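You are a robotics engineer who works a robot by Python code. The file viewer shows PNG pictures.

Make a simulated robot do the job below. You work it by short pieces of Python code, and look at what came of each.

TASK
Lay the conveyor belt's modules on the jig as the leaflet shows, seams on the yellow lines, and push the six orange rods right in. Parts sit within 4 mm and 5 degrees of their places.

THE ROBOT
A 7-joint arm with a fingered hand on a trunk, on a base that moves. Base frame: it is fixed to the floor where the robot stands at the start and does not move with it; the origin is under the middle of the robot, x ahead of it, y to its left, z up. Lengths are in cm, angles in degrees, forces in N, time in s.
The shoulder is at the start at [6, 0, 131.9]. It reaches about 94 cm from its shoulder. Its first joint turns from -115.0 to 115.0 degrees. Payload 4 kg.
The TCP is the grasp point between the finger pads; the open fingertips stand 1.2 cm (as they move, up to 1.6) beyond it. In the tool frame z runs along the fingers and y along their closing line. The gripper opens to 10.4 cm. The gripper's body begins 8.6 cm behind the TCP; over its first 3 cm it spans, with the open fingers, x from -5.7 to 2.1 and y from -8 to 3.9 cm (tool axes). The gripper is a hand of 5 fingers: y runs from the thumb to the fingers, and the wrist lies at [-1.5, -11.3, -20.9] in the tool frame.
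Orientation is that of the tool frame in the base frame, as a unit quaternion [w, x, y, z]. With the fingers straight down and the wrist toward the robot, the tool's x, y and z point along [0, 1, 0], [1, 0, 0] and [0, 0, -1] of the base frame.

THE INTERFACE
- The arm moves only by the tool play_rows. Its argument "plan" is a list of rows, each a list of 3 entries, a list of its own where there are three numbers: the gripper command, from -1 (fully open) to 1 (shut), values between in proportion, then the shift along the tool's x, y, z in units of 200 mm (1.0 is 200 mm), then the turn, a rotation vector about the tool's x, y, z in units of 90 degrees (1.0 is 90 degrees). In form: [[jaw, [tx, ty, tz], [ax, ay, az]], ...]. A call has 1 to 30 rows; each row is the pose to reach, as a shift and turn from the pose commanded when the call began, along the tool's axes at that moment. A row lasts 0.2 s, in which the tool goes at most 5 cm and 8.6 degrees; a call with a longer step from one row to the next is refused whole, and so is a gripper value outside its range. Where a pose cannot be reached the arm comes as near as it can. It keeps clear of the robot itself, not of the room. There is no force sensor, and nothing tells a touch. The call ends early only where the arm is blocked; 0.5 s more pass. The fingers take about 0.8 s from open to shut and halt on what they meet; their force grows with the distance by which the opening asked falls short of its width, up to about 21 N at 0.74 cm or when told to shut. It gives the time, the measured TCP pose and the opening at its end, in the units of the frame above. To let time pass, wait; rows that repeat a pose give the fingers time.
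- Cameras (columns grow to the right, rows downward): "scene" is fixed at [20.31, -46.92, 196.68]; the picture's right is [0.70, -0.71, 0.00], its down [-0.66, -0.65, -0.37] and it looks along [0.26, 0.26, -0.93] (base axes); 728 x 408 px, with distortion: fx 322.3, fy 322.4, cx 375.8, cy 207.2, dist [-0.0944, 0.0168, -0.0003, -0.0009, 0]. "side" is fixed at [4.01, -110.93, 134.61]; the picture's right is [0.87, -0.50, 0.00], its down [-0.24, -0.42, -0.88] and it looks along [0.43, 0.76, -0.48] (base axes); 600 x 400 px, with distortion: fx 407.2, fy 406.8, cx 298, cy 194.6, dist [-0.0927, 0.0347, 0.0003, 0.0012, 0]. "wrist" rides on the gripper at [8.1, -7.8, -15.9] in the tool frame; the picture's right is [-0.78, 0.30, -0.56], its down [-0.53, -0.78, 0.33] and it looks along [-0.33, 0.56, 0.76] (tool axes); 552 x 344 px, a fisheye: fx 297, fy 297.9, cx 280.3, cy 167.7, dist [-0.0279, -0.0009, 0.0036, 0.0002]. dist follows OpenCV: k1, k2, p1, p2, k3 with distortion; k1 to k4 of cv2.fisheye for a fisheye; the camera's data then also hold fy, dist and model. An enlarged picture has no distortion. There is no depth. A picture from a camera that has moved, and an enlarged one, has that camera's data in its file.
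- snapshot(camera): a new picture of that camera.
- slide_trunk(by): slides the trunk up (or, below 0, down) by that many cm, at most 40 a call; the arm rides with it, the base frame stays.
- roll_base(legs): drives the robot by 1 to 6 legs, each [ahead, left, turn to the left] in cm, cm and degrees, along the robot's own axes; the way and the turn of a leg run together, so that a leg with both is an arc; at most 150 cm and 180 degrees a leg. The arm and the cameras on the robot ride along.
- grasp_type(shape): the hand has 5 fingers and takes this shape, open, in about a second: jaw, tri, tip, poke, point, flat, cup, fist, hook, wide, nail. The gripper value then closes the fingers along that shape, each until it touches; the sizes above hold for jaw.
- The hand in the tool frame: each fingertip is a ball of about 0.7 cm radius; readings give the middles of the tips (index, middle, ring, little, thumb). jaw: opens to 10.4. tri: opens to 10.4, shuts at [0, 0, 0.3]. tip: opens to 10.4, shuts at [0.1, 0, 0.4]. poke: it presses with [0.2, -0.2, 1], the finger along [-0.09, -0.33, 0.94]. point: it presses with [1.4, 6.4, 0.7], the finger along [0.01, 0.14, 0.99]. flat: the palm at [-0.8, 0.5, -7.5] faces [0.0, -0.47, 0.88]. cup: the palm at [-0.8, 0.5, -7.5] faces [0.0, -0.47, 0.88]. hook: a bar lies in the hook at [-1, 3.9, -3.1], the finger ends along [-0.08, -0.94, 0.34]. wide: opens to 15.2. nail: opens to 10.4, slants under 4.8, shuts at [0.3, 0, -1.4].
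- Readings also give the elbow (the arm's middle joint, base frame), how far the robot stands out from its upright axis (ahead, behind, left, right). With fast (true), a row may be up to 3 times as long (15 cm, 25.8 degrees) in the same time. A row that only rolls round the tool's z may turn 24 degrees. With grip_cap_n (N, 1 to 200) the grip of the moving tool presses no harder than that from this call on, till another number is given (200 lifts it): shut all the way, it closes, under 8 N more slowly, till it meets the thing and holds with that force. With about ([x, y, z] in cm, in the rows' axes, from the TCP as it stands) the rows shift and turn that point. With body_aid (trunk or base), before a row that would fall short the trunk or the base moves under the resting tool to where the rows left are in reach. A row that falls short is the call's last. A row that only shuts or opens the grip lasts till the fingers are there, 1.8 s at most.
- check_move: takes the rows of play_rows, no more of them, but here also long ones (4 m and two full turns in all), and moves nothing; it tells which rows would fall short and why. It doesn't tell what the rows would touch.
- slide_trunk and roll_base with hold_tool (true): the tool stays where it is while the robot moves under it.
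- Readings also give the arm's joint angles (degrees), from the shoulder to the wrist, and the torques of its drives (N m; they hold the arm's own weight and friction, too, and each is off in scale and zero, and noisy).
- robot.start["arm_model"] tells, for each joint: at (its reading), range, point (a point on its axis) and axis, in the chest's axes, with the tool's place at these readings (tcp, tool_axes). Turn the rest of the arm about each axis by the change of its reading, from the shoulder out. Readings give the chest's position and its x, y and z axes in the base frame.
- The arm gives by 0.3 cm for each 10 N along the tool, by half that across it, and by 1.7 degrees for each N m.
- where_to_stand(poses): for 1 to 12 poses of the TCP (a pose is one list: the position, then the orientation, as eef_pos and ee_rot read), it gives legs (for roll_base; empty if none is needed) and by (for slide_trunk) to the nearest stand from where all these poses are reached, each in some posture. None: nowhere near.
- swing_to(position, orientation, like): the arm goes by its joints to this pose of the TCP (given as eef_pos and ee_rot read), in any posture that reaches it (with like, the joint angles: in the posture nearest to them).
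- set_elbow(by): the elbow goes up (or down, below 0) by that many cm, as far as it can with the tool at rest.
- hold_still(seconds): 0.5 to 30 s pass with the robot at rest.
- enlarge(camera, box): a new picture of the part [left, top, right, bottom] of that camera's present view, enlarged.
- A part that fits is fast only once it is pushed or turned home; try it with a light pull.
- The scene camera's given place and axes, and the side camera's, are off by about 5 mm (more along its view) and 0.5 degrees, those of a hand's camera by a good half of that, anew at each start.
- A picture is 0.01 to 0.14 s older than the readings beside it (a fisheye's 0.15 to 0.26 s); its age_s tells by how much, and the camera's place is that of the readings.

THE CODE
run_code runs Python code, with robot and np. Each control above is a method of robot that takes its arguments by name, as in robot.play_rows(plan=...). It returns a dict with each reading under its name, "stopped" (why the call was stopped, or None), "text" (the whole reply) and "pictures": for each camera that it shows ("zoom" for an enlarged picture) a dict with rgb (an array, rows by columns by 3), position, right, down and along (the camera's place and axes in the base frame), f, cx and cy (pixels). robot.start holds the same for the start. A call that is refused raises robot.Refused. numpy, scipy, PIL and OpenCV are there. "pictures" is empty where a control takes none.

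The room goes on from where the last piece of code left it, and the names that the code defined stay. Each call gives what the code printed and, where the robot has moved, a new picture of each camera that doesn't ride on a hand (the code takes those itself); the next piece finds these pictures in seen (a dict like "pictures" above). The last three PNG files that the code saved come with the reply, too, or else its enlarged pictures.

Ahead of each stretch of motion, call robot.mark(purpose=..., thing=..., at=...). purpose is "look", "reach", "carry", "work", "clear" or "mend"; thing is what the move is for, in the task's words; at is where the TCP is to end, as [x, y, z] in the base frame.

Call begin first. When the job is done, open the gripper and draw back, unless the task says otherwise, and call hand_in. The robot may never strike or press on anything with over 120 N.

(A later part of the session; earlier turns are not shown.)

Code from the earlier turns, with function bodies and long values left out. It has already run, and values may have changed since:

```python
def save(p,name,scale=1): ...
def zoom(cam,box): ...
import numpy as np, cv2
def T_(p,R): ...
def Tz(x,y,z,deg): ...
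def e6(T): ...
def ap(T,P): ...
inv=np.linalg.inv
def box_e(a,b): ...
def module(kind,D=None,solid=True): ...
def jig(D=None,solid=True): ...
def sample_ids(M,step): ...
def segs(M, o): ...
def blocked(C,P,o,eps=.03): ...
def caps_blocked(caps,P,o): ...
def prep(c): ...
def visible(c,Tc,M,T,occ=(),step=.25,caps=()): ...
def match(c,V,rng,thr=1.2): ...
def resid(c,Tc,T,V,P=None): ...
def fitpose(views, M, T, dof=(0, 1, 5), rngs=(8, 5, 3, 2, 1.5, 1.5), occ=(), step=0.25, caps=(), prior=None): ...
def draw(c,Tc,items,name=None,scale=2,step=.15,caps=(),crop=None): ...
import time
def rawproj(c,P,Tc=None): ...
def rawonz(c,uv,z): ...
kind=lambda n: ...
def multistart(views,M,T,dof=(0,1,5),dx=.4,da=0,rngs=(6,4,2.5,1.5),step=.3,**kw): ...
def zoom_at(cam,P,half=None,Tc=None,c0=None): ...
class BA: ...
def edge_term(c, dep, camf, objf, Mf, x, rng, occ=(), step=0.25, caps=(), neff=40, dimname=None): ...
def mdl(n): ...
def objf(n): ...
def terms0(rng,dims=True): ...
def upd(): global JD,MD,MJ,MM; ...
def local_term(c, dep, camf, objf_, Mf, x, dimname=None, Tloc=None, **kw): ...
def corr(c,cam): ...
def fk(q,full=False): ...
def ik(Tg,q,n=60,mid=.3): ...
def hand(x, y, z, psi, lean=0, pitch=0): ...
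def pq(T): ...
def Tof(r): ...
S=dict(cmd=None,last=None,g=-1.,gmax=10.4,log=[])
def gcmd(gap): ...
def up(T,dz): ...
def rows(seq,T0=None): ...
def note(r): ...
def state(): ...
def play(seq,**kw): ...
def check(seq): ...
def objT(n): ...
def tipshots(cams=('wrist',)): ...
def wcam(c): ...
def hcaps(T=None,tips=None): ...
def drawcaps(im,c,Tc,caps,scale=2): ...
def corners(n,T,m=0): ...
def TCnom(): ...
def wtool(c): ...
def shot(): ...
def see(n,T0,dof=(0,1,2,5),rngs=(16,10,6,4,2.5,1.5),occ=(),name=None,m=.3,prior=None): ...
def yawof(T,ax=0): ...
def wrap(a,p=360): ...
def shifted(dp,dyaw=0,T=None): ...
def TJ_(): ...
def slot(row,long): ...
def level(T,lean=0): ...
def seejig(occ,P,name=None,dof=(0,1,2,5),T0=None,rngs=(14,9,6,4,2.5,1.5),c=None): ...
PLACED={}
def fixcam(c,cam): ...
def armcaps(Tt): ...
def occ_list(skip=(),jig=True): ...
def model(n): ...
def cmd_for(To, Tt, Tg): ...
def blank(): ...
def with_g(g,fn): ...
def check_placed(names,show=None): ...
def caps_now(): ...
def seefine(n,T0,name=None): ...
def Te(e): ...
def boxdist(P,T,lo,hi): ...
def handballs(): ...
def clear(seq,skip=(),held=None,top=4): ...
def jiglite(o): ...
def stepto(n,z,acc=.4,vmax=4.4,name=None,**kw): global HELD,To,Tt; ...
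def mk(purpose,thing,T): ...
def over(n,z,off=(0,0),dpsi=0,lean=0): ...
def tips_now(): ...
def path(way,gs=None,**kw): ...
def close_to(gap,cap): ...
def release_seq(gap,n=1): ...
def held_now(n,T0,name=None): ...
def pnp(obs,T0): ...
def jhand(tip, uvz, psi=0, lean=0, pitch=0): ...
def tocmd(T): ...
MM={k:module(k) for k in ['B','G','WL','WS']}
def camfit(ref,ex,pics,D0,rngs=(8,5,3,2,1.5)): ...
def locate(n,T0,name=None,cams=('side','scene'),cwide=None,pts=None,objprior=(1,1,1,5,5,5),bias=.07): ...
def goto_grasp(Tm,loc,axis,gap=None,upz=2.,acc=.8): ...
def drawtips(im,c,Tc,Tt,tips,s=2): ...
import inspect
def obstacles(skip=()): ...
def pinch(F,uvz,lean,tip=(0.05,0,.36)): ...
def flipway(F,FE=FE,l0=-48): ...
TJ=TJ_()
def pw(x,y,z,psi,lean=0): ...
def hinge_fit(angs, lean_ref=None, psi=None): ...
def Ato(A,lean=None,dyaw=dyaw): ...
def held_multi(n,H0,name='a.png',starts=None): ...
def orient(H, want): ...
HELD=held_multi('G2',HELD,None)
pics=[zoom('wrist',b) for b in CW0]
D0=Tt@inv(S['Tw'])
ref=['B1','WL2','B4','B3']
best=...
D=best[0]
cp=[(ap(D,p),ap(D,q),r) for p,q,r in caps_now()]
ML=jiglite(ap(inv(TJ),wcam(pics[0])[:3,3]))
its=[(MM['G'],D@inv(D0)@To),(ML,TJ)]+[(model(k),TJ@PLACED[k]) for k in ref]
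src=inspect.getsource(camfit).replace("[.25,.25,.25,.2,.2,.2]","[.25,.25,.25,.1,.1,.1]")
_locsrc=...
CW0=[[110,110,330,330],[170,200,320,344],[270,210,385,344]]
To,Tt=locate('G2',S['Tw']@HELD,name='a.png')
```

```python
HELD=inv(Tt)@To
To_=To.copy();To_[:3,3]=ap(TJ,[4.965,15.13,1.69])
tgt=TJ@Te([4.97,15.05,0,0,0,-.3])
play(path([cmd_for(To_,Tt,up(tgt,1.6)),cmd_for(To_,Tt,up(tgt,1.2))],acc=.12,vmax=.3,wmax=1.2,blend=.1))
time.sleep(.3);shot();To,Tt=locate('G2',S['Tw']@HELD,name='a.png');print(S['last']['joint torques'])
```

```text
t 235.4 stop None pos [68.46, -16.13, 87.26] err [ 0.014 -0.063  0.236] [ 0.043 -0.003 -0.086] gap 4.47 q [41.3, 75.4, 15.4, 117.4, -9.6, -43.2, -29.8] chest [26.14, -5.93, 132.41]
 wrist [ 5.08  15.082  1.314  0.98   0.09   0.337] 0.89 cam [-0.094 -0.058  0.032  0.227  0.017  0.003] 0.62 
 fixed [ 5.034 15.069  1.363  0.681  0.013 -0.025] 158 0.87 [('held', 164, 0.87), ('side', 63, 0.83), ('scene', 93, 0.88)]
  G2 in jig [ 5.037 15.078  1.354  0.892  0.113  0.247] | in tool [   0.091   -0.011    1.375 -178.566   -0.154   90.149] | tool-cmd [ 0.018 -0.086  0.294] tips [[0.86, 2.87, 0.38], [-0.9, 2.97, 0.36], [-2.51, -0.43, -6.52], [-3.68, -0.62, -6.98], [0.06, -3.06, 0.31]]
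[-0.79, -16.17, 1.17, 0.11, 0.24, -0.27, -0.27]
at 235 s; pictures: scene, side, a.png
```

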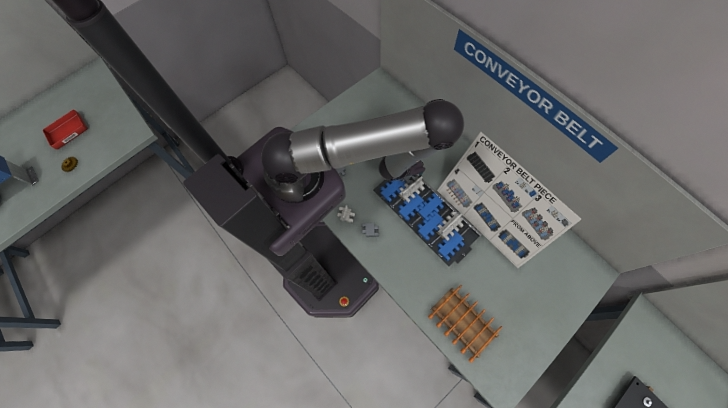

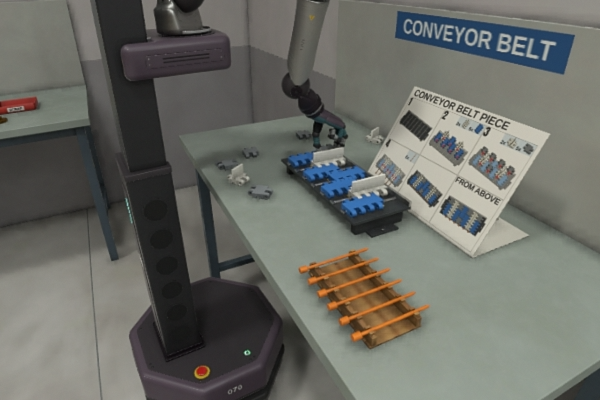

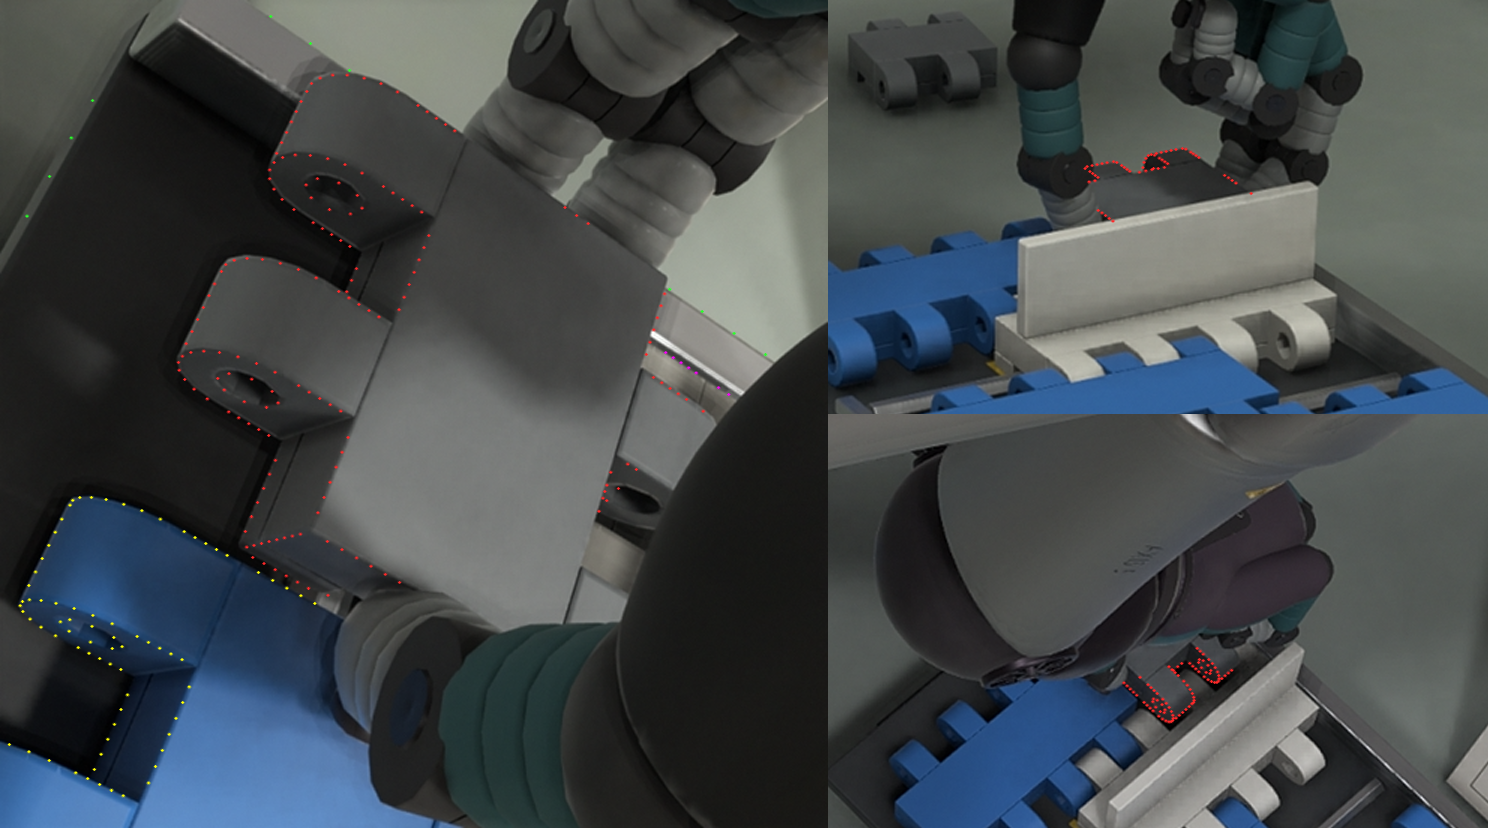

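```python
mk('clear','short grey module',up(S['cmd'],5))
play([(gcmd(6.0),S['cmd'].copy())])
time.sleep(.3);shot();To,Tt=locate('G2',TJ@Tz(5.0,15.03,0,0),name='a.png');print(S['last']['joint torques'])
```

```text
t 237.1 stop None pos [68.51, -16.12, 87.27] err [ 0.064 -0.053  0.246] [-0.036  0.08  -0.086] gap 6.38 q [41.2, 75.3, 15.4, 117.4, -9.4, -43.0, -29.8] chest [26.16, -5.93, 132.4]
 wrist [ 4.757 15.136  0.296 -4.117  1.709  0.168] 0.58 cam [ 0.266 -0.116 -0.203  0.197  0.303 -0.438] 0.41 
 fixed [ 4.659 15.341  0.269 -4.414  1.314  0.747] 112 0.53 [('held', 151, 0.54), ('side', 55, 0.6), ('scene', 56, 0.75)]
  G2 in jig [ 4.767 15.002  0.148 -3.676  1.414  0.198] | in tool [ -0.029  -0.409   2.217 176.926  -0.961  89.713] | tool-cmd [ 0.167 -0.041 -0.075] tips [[0.95, 3.64, 0.39], [-0.79, 3.68, 0.45], [-2.51, -0.73, -5.61], [-3.59, -0.85, -6.17], [0.03, -3.96, 0.28]]
[-0.47, -16.1, 1.3, 1.15, 0.23, -0.08, -0.32]
at 237 s; pictures: scene, side, a.png
```

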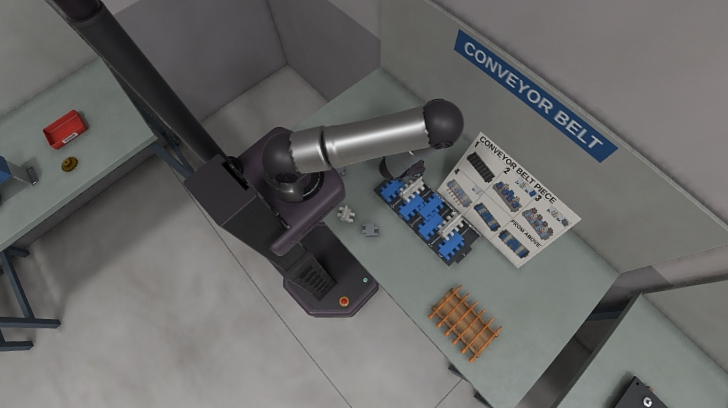

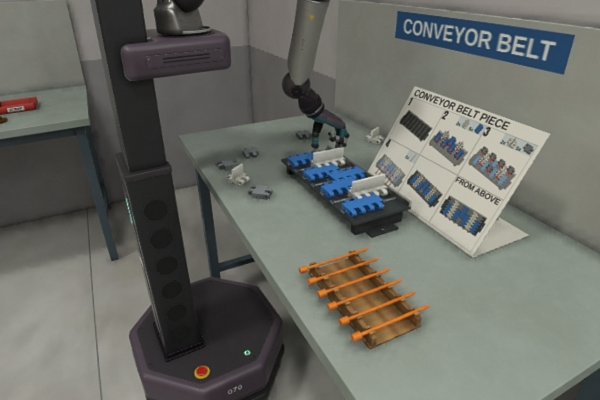

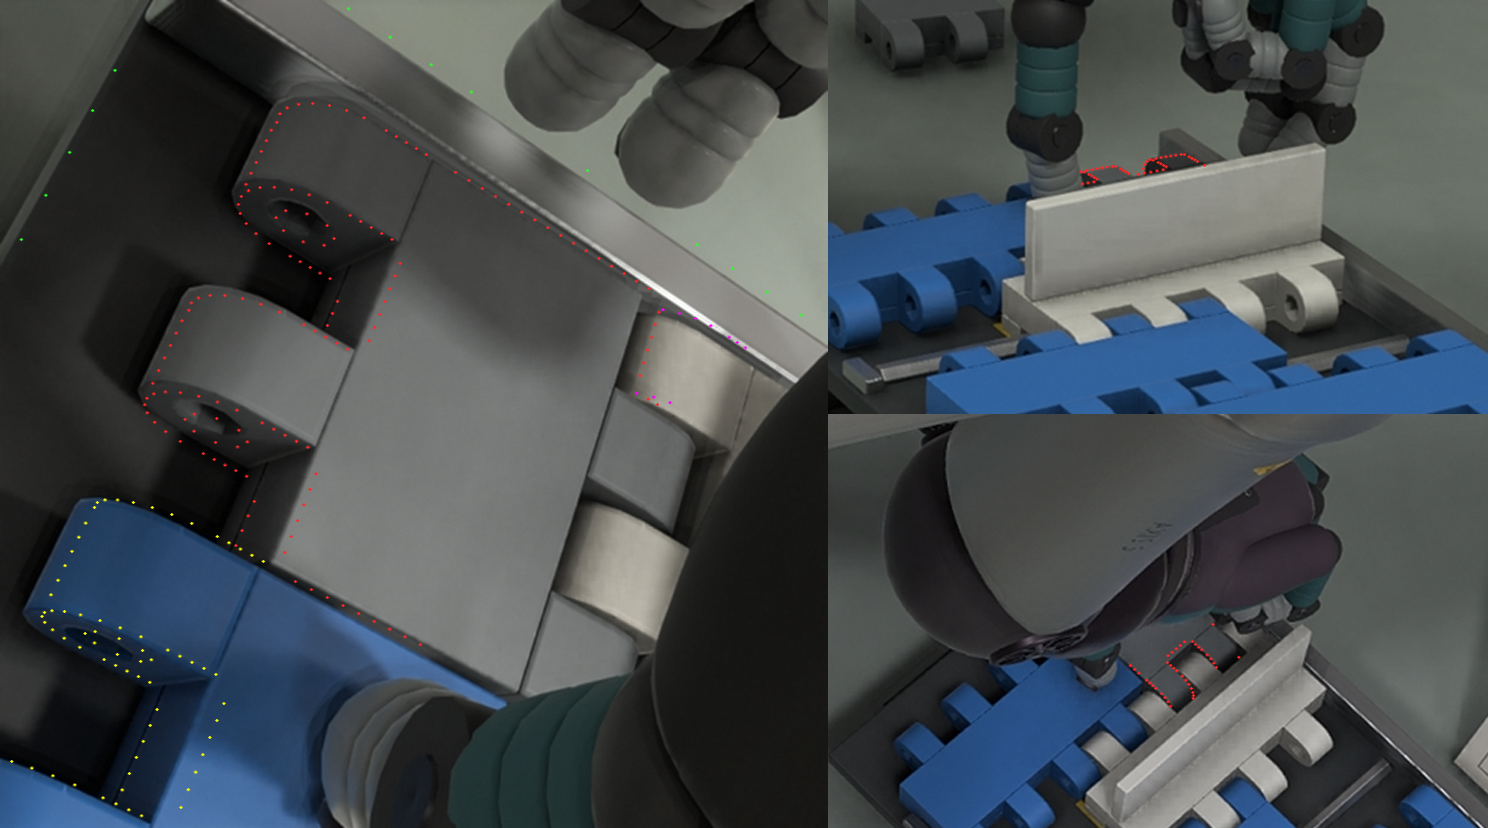

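```python
PLACED['G2']=Tz(4.93,15.03,0,0)
Th=over('G1',5.,dpsi=180);Tg=over('G1',1.4,dpsi=180);print(yawof(Th,1))
mk('reach','short grey module',Tg)
sq=path([up(S['cmd'],2.5),hand(72,-5,90,-7),up(Th,1.5),Th],gs=[gcmd(6.5)]*4,blend=3)
clear(sq,top=5);r=check(sq)
play(sq);time.sleep(.3);shot();Tm=seefine('G1',objT('G1'),'a.png');print(S['last']['fingertips'])
o=check_placed(['B1','WL2','G2','B4'])
z=zoom_at('scene',ap(TJ,[[0,10,1]]));save(z,'b.png',1.5)
```

```text
-11.437807588008809
clearance [('B1', (0.5, 0)), ('fence', (0.7, 0)), ('G2', (1.0, 0)), ('WL2', (1.3, 0)), ('deck', (2.0, 0))] of 11
11 rows: every row is in reach
fingertips at the last pose, as now bent (base frame): [[80.6, 12.8, 84.7], [80.3, 11.2, 84.7], [75.7, 10.4, 90.7], [75.3, 9.3, 91.3], [72.9, 13.5, 84.8]]
t 240.4 stop None pos [76.85, 12.82, 85.06] err [-0.031  0.104 -0.06 ] [0.089 0.073 0.081] gap 6.56 q [-1.9, 83.6, 31.5, 96.9, 44.8, -53.3, -38.1] chest [26.37, -5.84, 132.15]
G1 [ 77.028  12.686  80.007  -0.128  -0.149 168.697] {'n': 205, 'inl': 0.81, 'rms': 0.33, 'sc': 119.37210701160329}
[[0.94, 3.93, 0.38], [-0.73, 3.97, 0.46], [-2.51, -0.73, -5.61], [-3.59, -0.85, -6.17], [0.03, -4.08, 0.25]]
B1 [-2.651 15.01   0.02   0.016 -0.016  0.103] {'n': 784, 'inl': 0.88, 'rms': 0.28, 'sc': 587.9410381203103}
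WL2 [ 2.43   9.994 -0.017  0.209 -0.121  0.469] {'n': 825, 'inl': 0.88, 'rms': 0.32, 'sc': 622.6957705316083}
G2 [ 4.906 15.011 -0.035  0.179 -0.071  1.013] {'n': 250, 'inl': 0.87, 'rms': 0.29, 'sc': 187.8343883680189}
B4 [-2.606  5.037 -0.005  0.099 -0.043 -0.091] {'n': 808, 'inl': 0.84, 'rms': 0.34, 'sc': 554.4661457022291}
at 240 s; pictures: scene, side, a.png, b.png
```

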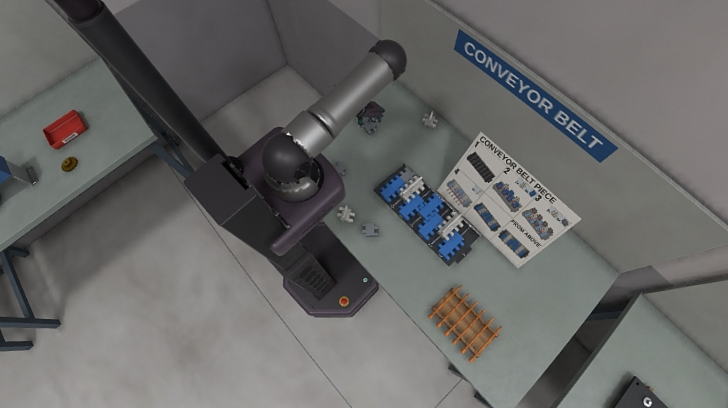

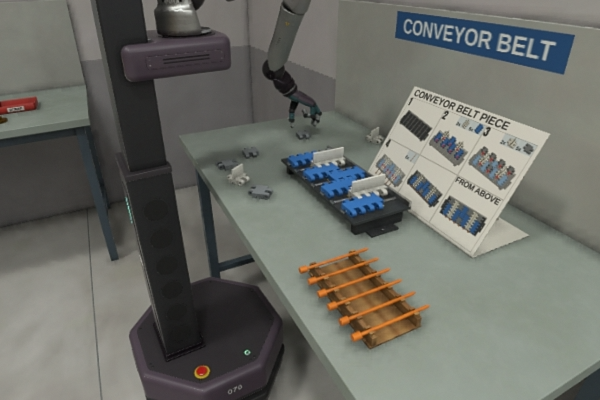

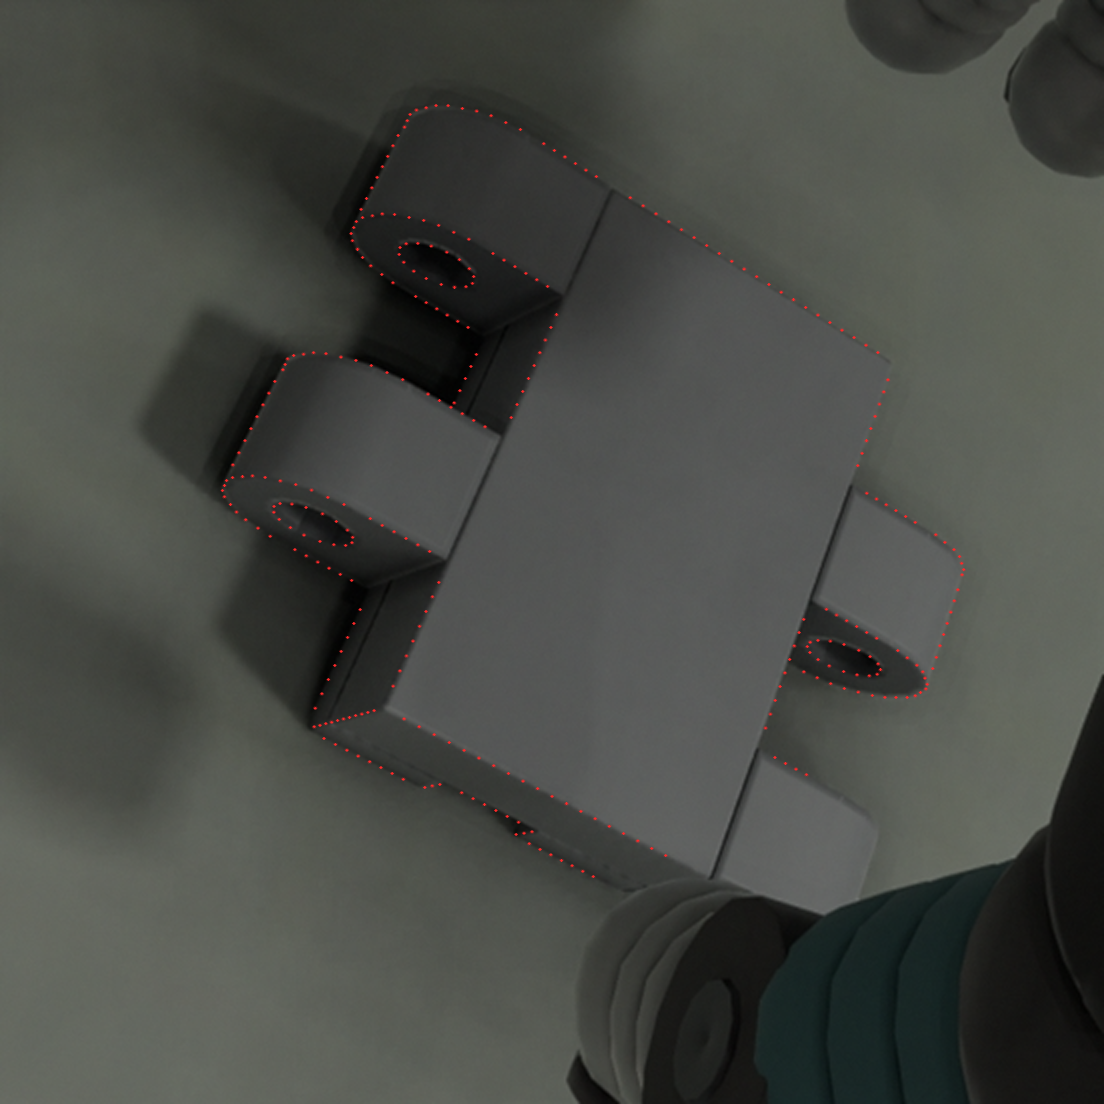

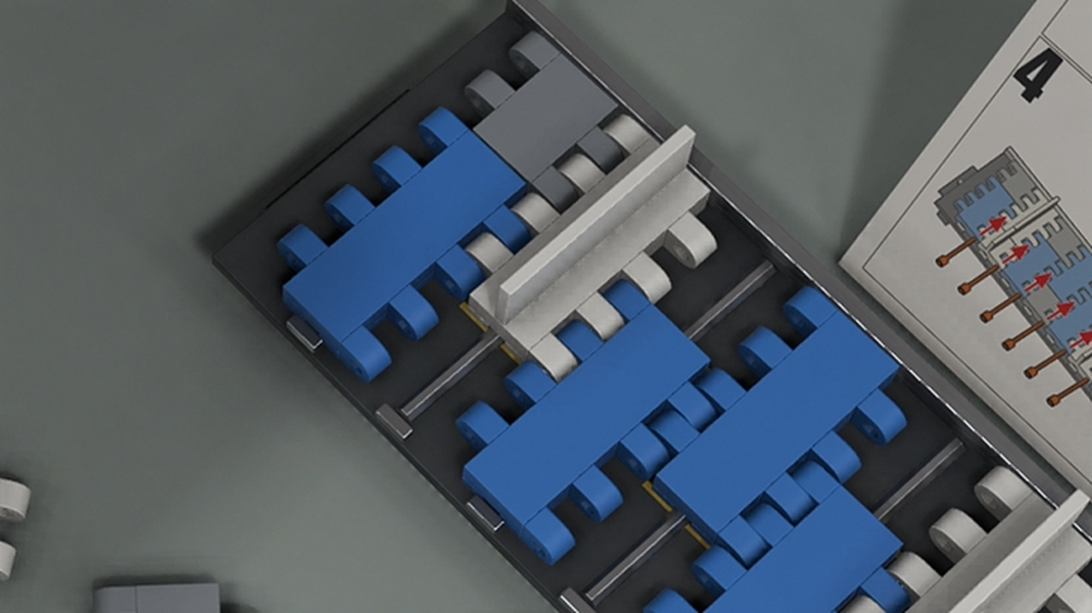

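```python
for n,T in o.items(): PLACED[n]=Tz(T[0,3],T[1,3],0,yawof(T))
goto_grasp(Tm,[0,0,1.55],1)
close_to(0,8)
H0=held_now('G1',Tm)
mk('carry','short grey module',TJ@Tz(5,5,2.7,0))
play(path([up(S['cmd'],2.)],acc=.25,vmax=1.))
time.sleep(.3);shot();HELD=held_multi('G1',H0);print(S['last']['fingertips'])
```

```text
step [ 0.067 -0.026 -3.515] 0.11525822922521911
t 241.8 stop None pos [76.88, 12.63, 81.7] err [-0.068 -0.06   0.095] [ 0.089  0.073 -0.034] gap 6.56 q [-2.9, 88.6, 29.8, 92.4, 42.1, -52.5, -36.5] chest [26.38, -5.84, 132.15]
t 243.3 stop None pos [76.86, 12.63, 81.69] err [-0.088 -0.06   0.085] [ 0.089  0.073 -0.034] gap 4.53 q [-2.9, 88.6, 29.8, 92.4, 42.0, -52.5, -36.5] chest [26.38, -5.84, 132.14]
[[0.9, 2.95, 0.43], [-0.7, 2.93, 0.49], [-2.46, -0.75, -5.81], [-3.57, -0.82, -6.42], [0.01, -3.11, 0.29]]
{'n': 153, 'inl': 0.86, 'rms': 0.28, 'sc': 109.7791432381103} in tool [  0.169  -0.122   1.574 179.675  -0.132 -90.365]
t 244.8 stop None pos [76.87, 12.74, 83.55] err [-0.078  0.05  -0.055] [ 0.089  0.073 -0.123] gap 4.35 q [-2.1, 85.3, 31.0, 95.5, 43.9, -53.1, -37.7] chest [26.38, -5.73, 131.72]
{'n': 149, 'inl': 0.85, 'rms': 0.24, 'sc': 104.99797066997931} in tool [  0.173  -0.139   1.544 178.749   0.527 -90.045]
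[[0.97, 2.76, 0.31], [-0.9, 2.81, 0.41], [-2.47, -0.44, -6.5], [-3.64, -0.62, -6.95], [-0.03, -3.18, 0.26]]
at 245 s; pictures: scene, side, a.png
```

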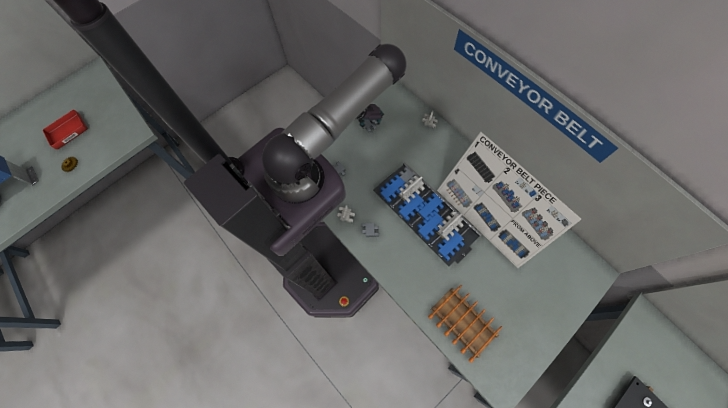

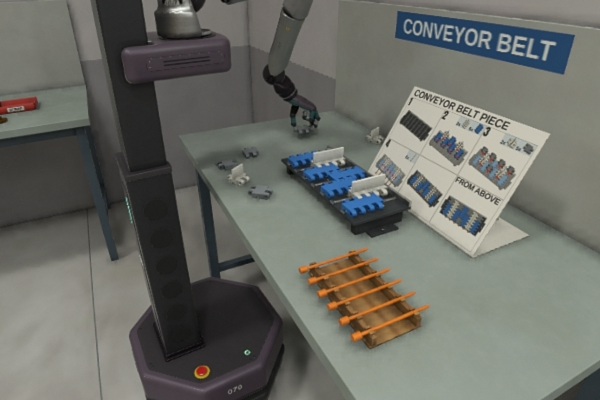

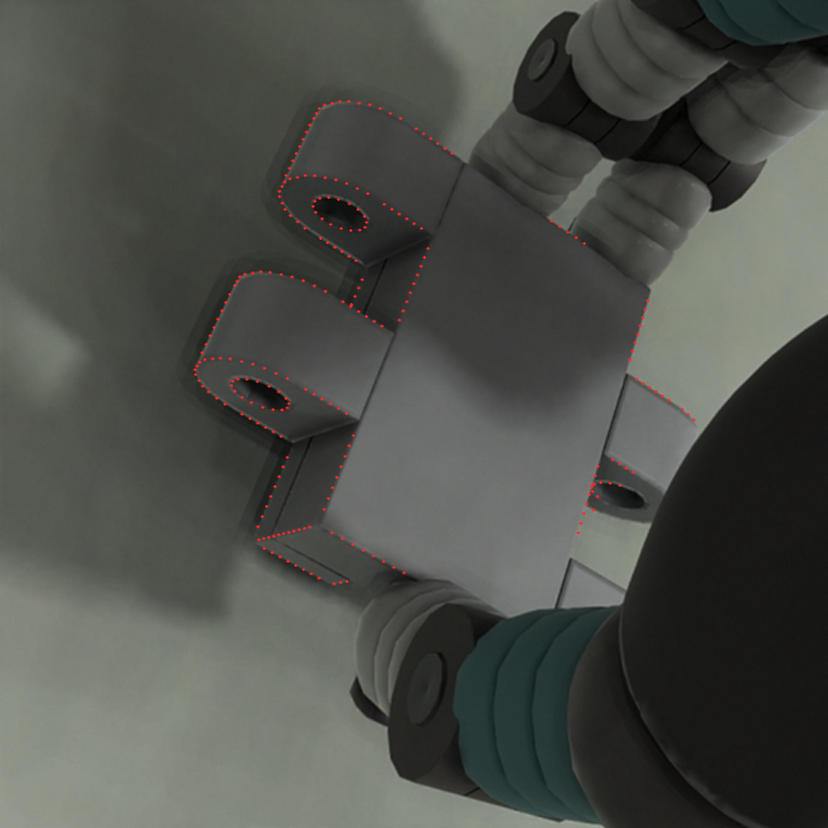

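```python
HELD=orient(HELD,-3)
tgt=TJ@Tz(4.94,5.02,0,0);Tend=up(tgt,2.1)@inv(HELD);print(e6(Tend),yawof(Tend,1))
P=Tend[:3,3]
sq=path([hand(75,6,88.5,-9),hand(69.8,-13,92.6,-5),hand(P[0]+.1,P[1]+.3,92.6,-3.4),up(Tend,1.),Tend],vmax=2.1,wmax=4.5,acc=.3,blend=2.5);clear(sq,skip=['G1'],held=('G1',HELD),top=6);r=check(sq)
play(sq);time.sleep(.3);shot();HELD=held_multi('G1',HELD,None);To,Tt=locate('G1',S['Tw']@HELD,name='a.png')
```

```text
[ 67.887 -26.256  88.236 179.472   1.25   86.589] -3.399680637379577
clearance [('B3', (0.5, 28)), ('WL2', (0.5, 28)), ('B4', (0.6, 28)), ('fence', (0.8, 28)), ('WL2fin', (1.6, 24)), ('table', (1.9, 0))] of 29
29 rows: every row is in reach
fingertips at the last pose, as now bent (base frame): [[70.7, -25.6, 87.9], [70.6, -27.4, 87.9], [67.1, -28.6, 94.8], [67.0, -29.8, 95.3], [64.6, -26.1, 87.9]]
t 251.8 stop None pos [67.82, -26.32, 88.22] err [-0.067 -0.064 -0.016] [ 0.059  0.244 -0.162] gap 4.35 q [58.4, 71.9, 17.4, 112.4, -23.5, -30.4, -30.2] chest [26.12, -5.96, 131.78]
{'n': 151, 'inl': 0.82, 'rms': 0.28, 'sc': 104.18582998195902} in tool [   0.166   -0.128    1.561 -179.559    0.318   89.92 ]
 wrist [ 5.011  4.833  2.096 -0.951 -0.528 -0.208] 0.83 cam [ 0.102 -0.144  0.07  -0.089  0.096 -0.042] 0.7 
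 fixed [ 4.946  4.936  2.147 -0.94  -0.66  -0.447] 210 0.86 [('held', 177, 0.81), ('side', 190, 0.86)]
  G1 in jig [ 4.928  4.936  2.151 -0.99  -0.523 -0.26 ] | in tool [   0.236   -0.183    1.565 -179.675    0.349   90.002] | tool-cmd [ 0.032 -0.148  0.073] tips [[0.97, 2.76, 0.31], [-0.9, 2.81, 0.41], [-2.47, -0.44, -6.5], [-3.64, -0.62, -6.95], [-0.03, -3.18, 0.26]]
at 252 s; pictures: scene, side, a.png
```

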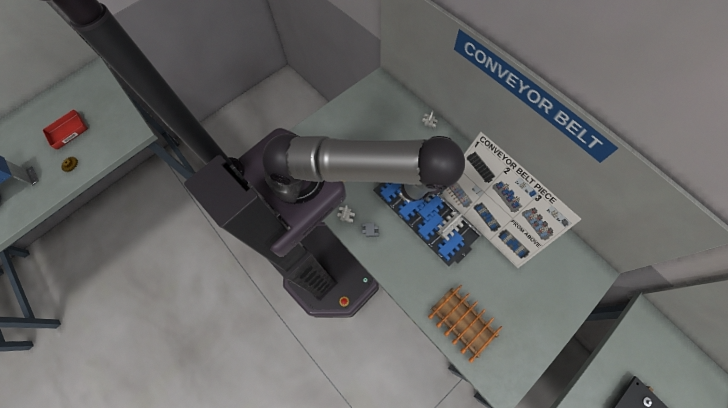

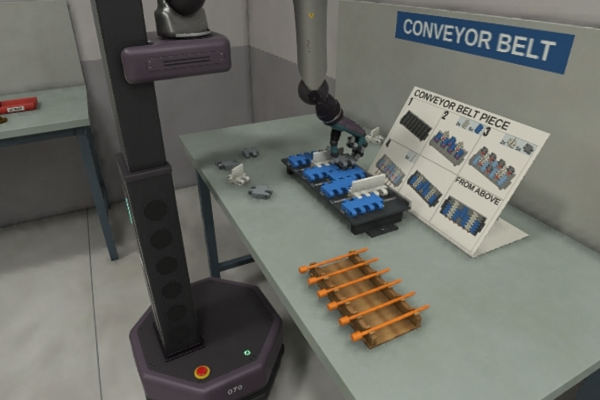

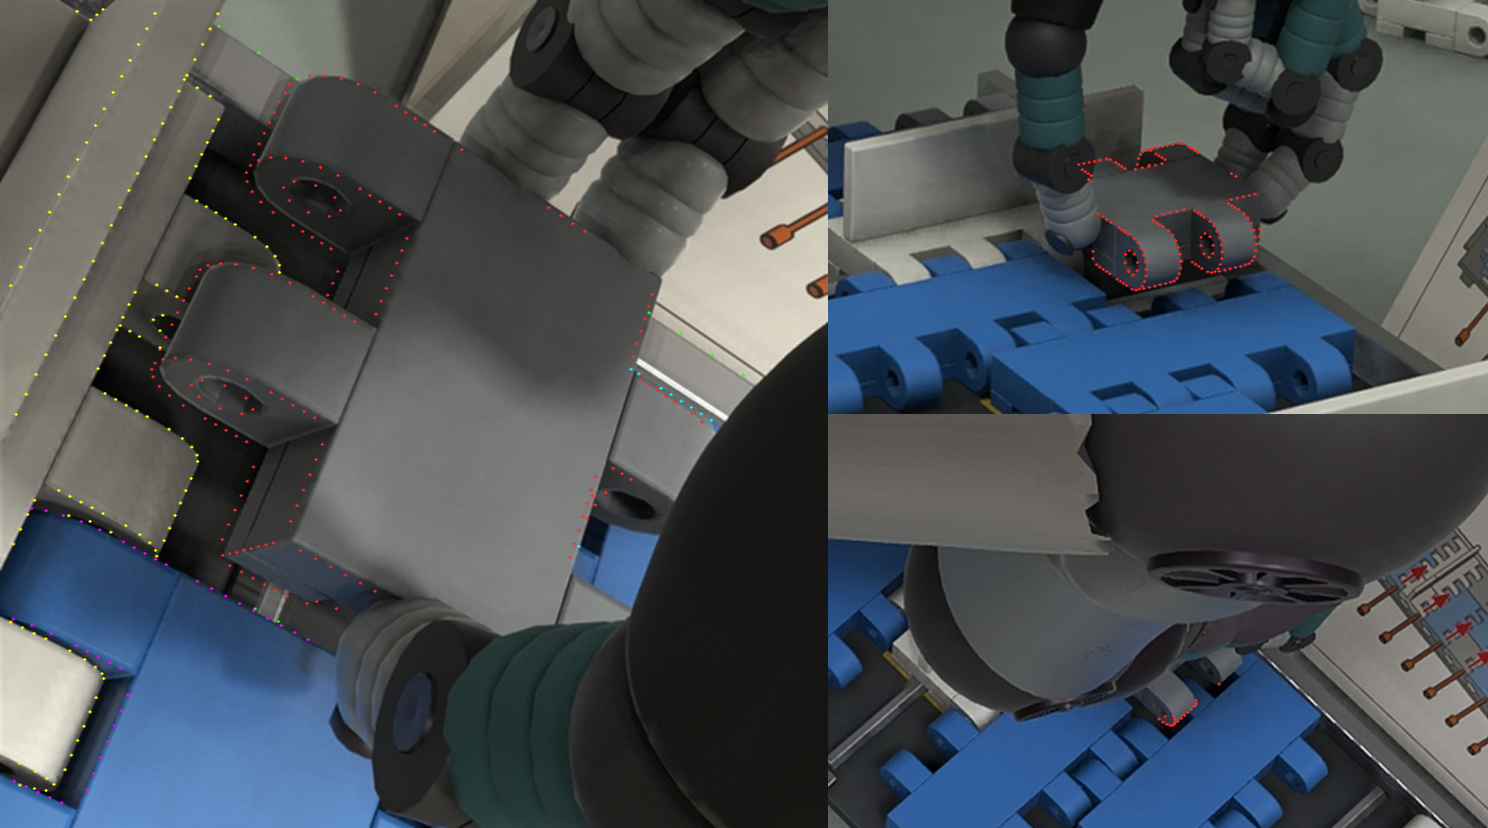

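```python
_locsrc=_locsrc.replace("To=of(b.x);Tt=D@S['Tw']","To=of(b.x);Tt=D@S['Tw'];S['wr']=D@T1;To0=To.copy();To[:3,3]=(1-WW_)*To[:3,3]+WW_*(D@T1)[:3,3]");WW_=.4;exec(_locsrc)
To[:3,3]=ap(TJ,[4.96,4.895,2.14])
stepto('G1',1.68,acc=.2,vmax=.6,name='a.png')
```

```text
t 252.8 stop None pos [67.76, -26.19, 87.89] err [-0.13  -0.033  0.118] [-0.298  0.25   0.216] gap 4.35 q [59.0, 72.6, 17.9, 111.4, -24.8, -28.8, -29.7] chest [26.12, -5.97, 131.78]
 wrist [ 4.929  5.031  1.701 -0.084 -0.198 -0.079] 0.84 cam [ 0.023  0.097  0.099 -0.093 -0.146 -0.517] 0.7 
 fixed [ 4.91   5.05   1.735 -0.124 -0.198  0.058] 183 0.81 [('held', 172, 0.85), ('side', 183, 0.81)]
  G1 in jig [ 4.922  5.041  1.72  -0.129 -0.221 -0.091] | in tool [   0.145   -0.101    1.614 -179.548    0.332   89.909] | tool-cmd [-0.041 -0.066  0.151] tips [[0.97, 2.76, 0.31], [-0.9, 2.81, 0.41], [-2.47, -0.44, -6.5], [-3.64, -0.62, -6.95], [-0.03, -3.18, 0.26]]
at 253 s; pictures: scene, side, a.png
```

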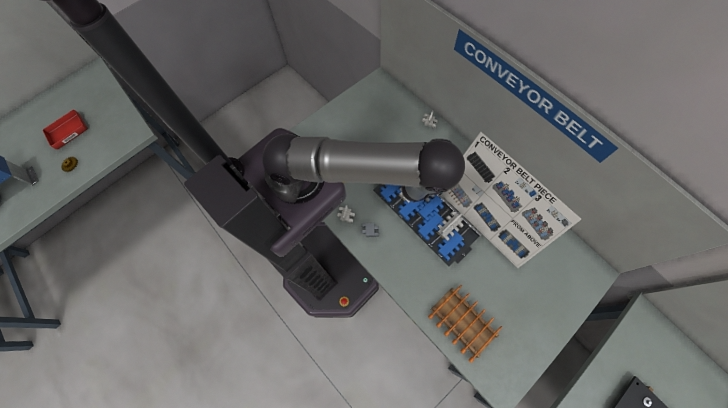

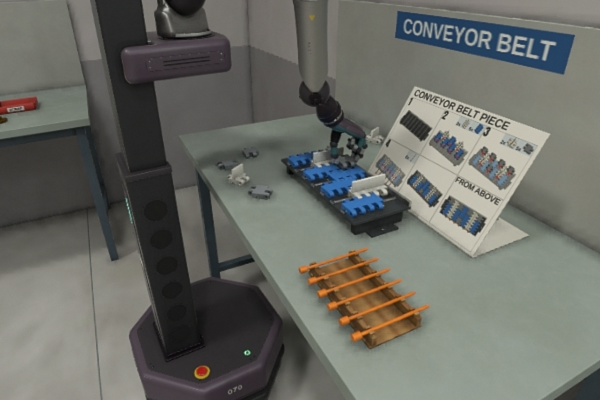

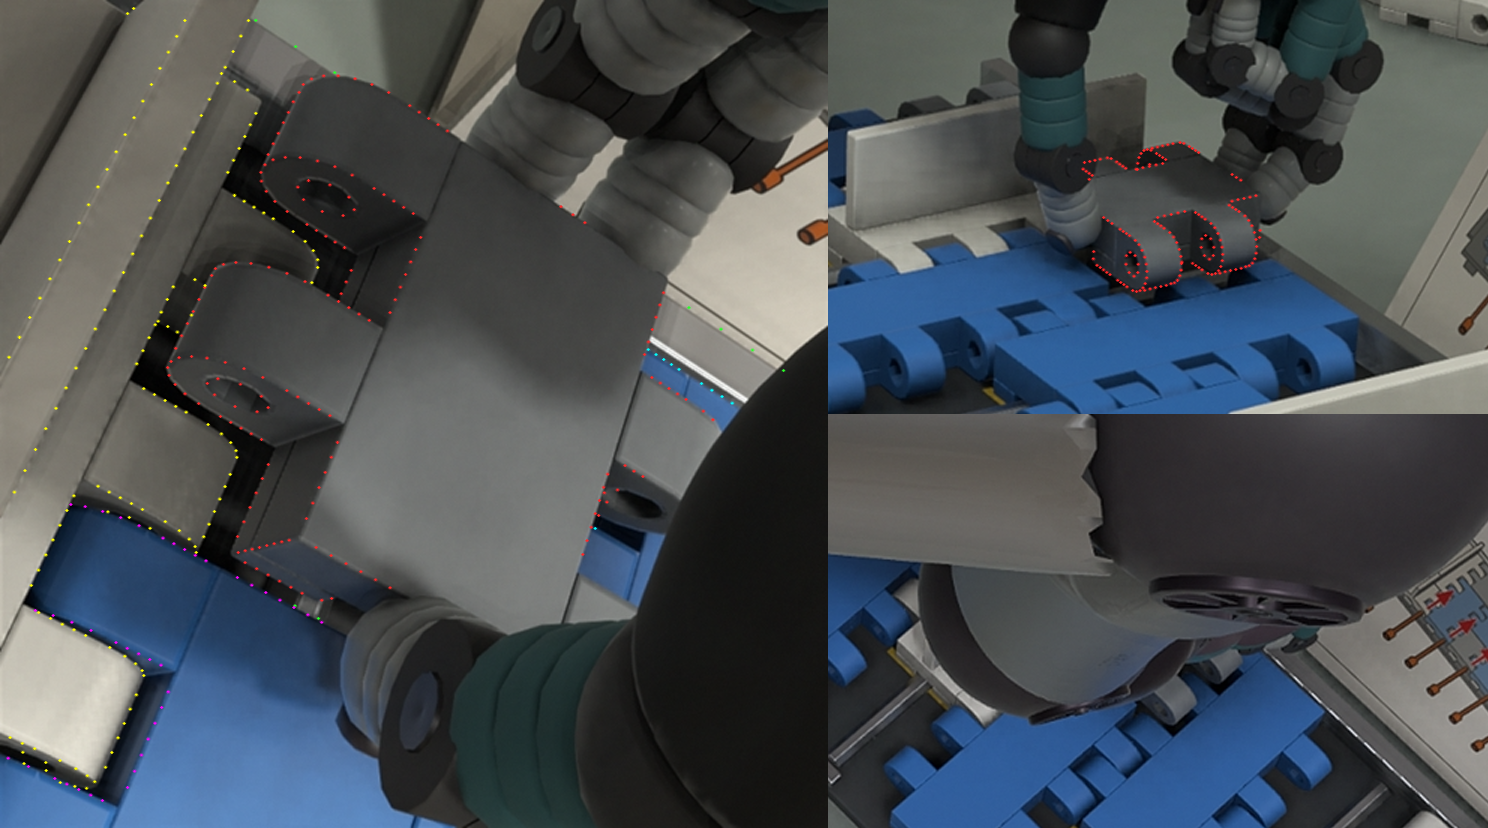

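```python
stepto('G1',1.25,acc=.12,vmax=.3,name='a.png');print(S['last']['joint torques'])
def meshed(tol=1.42):
    e=e6(inv(TJ)@To);ok=e[2]<tol and abs(e[3])<2 and abs(e[4])<2.5;print('meshed',ok);return ok
if meshed():
    mk('clear','short grey module',up(S['cmd'],5))
    play([(gcmd(6.0),S['cmd'].copy())]);time.sleep(.3);shot();PLACED['G1']=Tz(4.93,5.02,0,0)
    z=zoom('wrist',[170,130,330,290]);save(z,'b.png',1.5);o=check_placed(['G1','B4'])
```

```text
t 253.9 stop None pos [67.85, -26.3, 87.45] err [-0.065 -0.12   0.149] [-0.355  0.115  0.124] gap 4.35 q [59.0, 73.5, 17.7, 110.8, -25.0, -29.0, -29.7] chest [26.11, -5.97, 131.78]
 wrist [4.892 5.026 1.243 0.35  0.196 0.397] 0.73 cam [-0.113 -0.011  0.026  0.071  0.165 -0.12 ] 0.7 
 fixed [4.888 5.023 1.24  0.292 0.015 0.121] 161 0.76 [('held', 158, 0.76), ('side', 161, 0.77)]
  G1 in jig [4.885 5.027 1.241 0.341 0.165 0.343] | in tool [   0.153   -0.12     1.599 -179.266    0.316   89.883] | tool-cmd [-0.074 -0.069  0.127] tips [[0.97, 2.76, 0.31], [-0.9, 2.81, 0.41], [-2.47, -0.44, -6.5], [-3.64, -0.62, -6.95], [-0.03, -3.18, 0.26]]
[-0.86, -18.23, 2.76, -0.77, 0.13, -0.89, -0.26]
meshed True
t 255.4 stop None pos [67.87, -26.29, 87.42] err [-0.045 -0.11   0.119] [-0.355  0.115  0.124] gap 6.09 q [58.9, 73.5, 17.7, 110.8, -25.0, -29.0, -29.7] chest [26.11, -5.97, 131.78]
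G1 [ 4.901  4.935  0.01   0.496 -0.275 -0.208] {'n': 110, 'inl': 0.85, 'rms': 0.27, 'sc': 82.59082298725434}
B4 [-2.604  5.045 -0.009  0.183 -0.026 -0.073] {'n': 628, 'inl': 0.83, 'rms': 0.35, 'sc': 418.61306065095897}
at 255 s; pictures: scene, side, a.png, b.png
```

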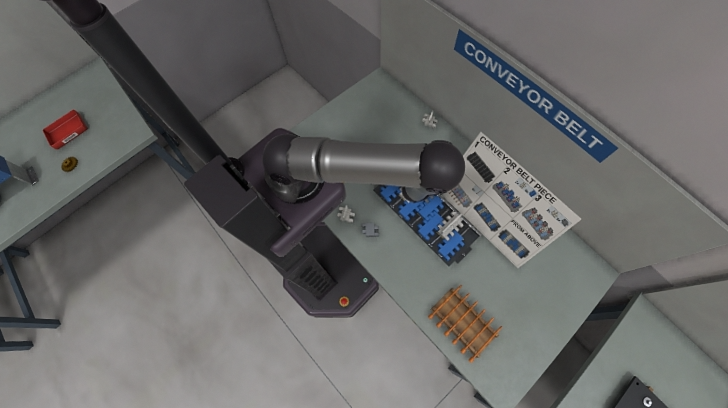

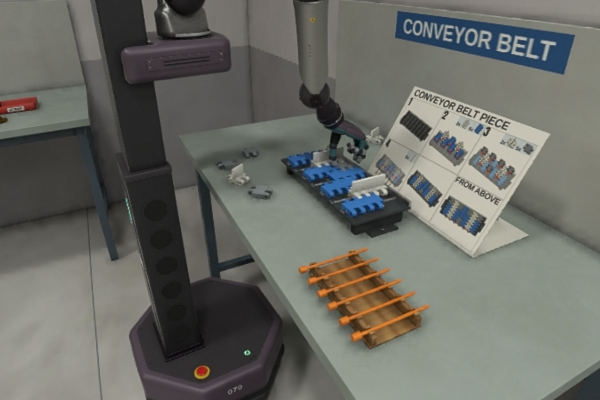

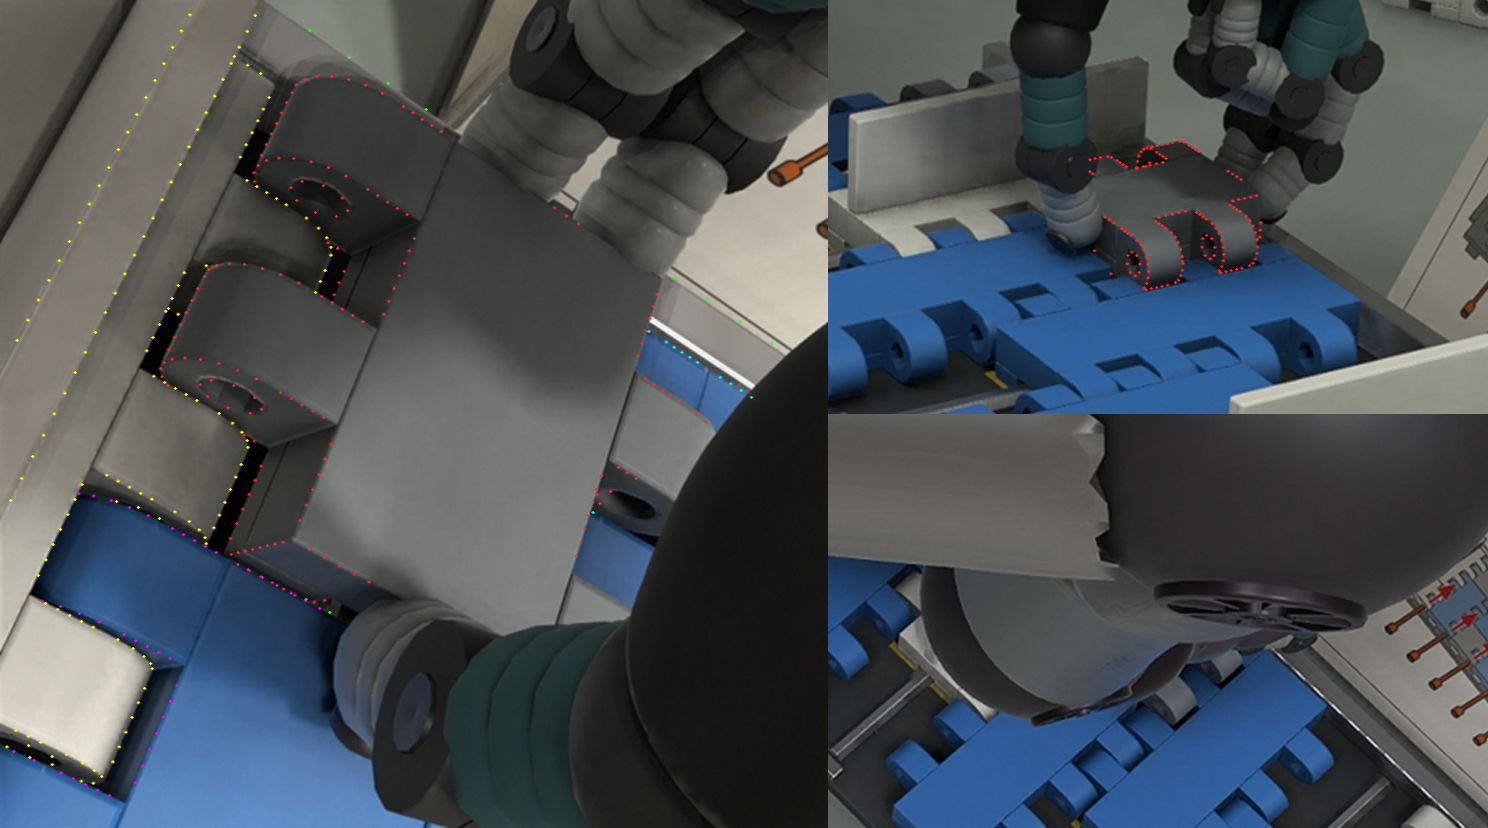

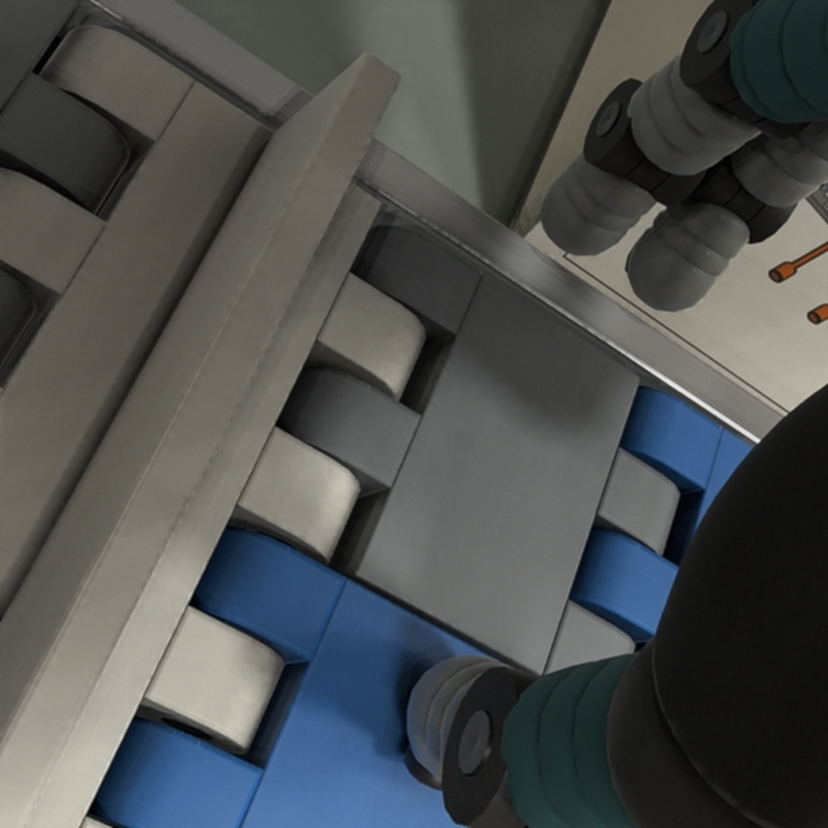

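```python
PLACED['G1']=Tz(4.90,4.98,0,0)
FW=objT('WS1');print(e6(FW))
def finpose(F,lean,h=3.25,dpsi=-90):
    T=hand(0,0,0,dpsi,lean);T[:3,3]=np.array([0,0,h])-T[:3,:3]@np.array([0,0,.33]);return Tz(*F[:3,3],yawof(F))@T
for lean in(10,15,20,25):
    Tg=finpose(FW,lean);print(lean,ap(Tg,[8.6,-8.6,-17]),ap(Tg,[-1.5,-11.3,-20.9]));clear([(0,Tg)],skip=['WS1'],top=3)
Tg=finpose(FW,22);Th=up(Tg,3.6)
sq=path([up(S['cmd'],5),hand(71,-22,93.5,-10,2),hand(88,-7,91.5,-55,17),up(Th,1.2),Th],gs=[S['g'],S['g'],gcmd(3.4),gcmd(3.4),gcmd(3.4)],blend=3)
clear(sq,top=6);r=check(sq+[(0,Tg)])
```

```text
[97.241 -3.815 80.123  0.     0.    22.787]
10 [ 98.944   6.228 101.933] [ 88.103   4.603 104.02 ]
clearance [('panel', (2.2, 0)), ('table', (2.3, 0)), ('fence', (19.8, 0))] of 1
15 [ 97.433   5.594 102.338] [ 86.463   3.914 103.491]
clearance [('table', (2.2, 0)), ('panel', (2.5, 0)), ('fence', (19.0, 0))] of 1
20 [ 95.896   4.948 102.599] [ 84.87    3.245 102.809]
clearance [('table', (2.1, 0)), ('panel', (2.6, 0)), ('fence', (18.2, 0))] of 1
25 [ 94.343   4.296 102.713] [ 83.339   2.601 101.98 ]
clearance [('table', (2.0, 0)), ('panel', (2.6, 0)), ('fence', (17.3, 0))] of 1
clearance [('B4', (0.8, 0)), ('fence', (1.0, 0)), ('G1', (1.3, 0)), ('B3', (1.4, 0)), ('WL2', (1.5, 0)), ('deck', (2.3, 0))] of 14
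15 rows: every row is in reach
fingertips at the last pose, as now bent (base frame): [[99.4, -7.0, 83.6], [97.9, -7.6, 82.9], [92.7, -5.0, 88.0], [91.5, -5.4, 88.1], [95.6, -0.3, 83.3]]
at 255 s; pictures: scene, side
```

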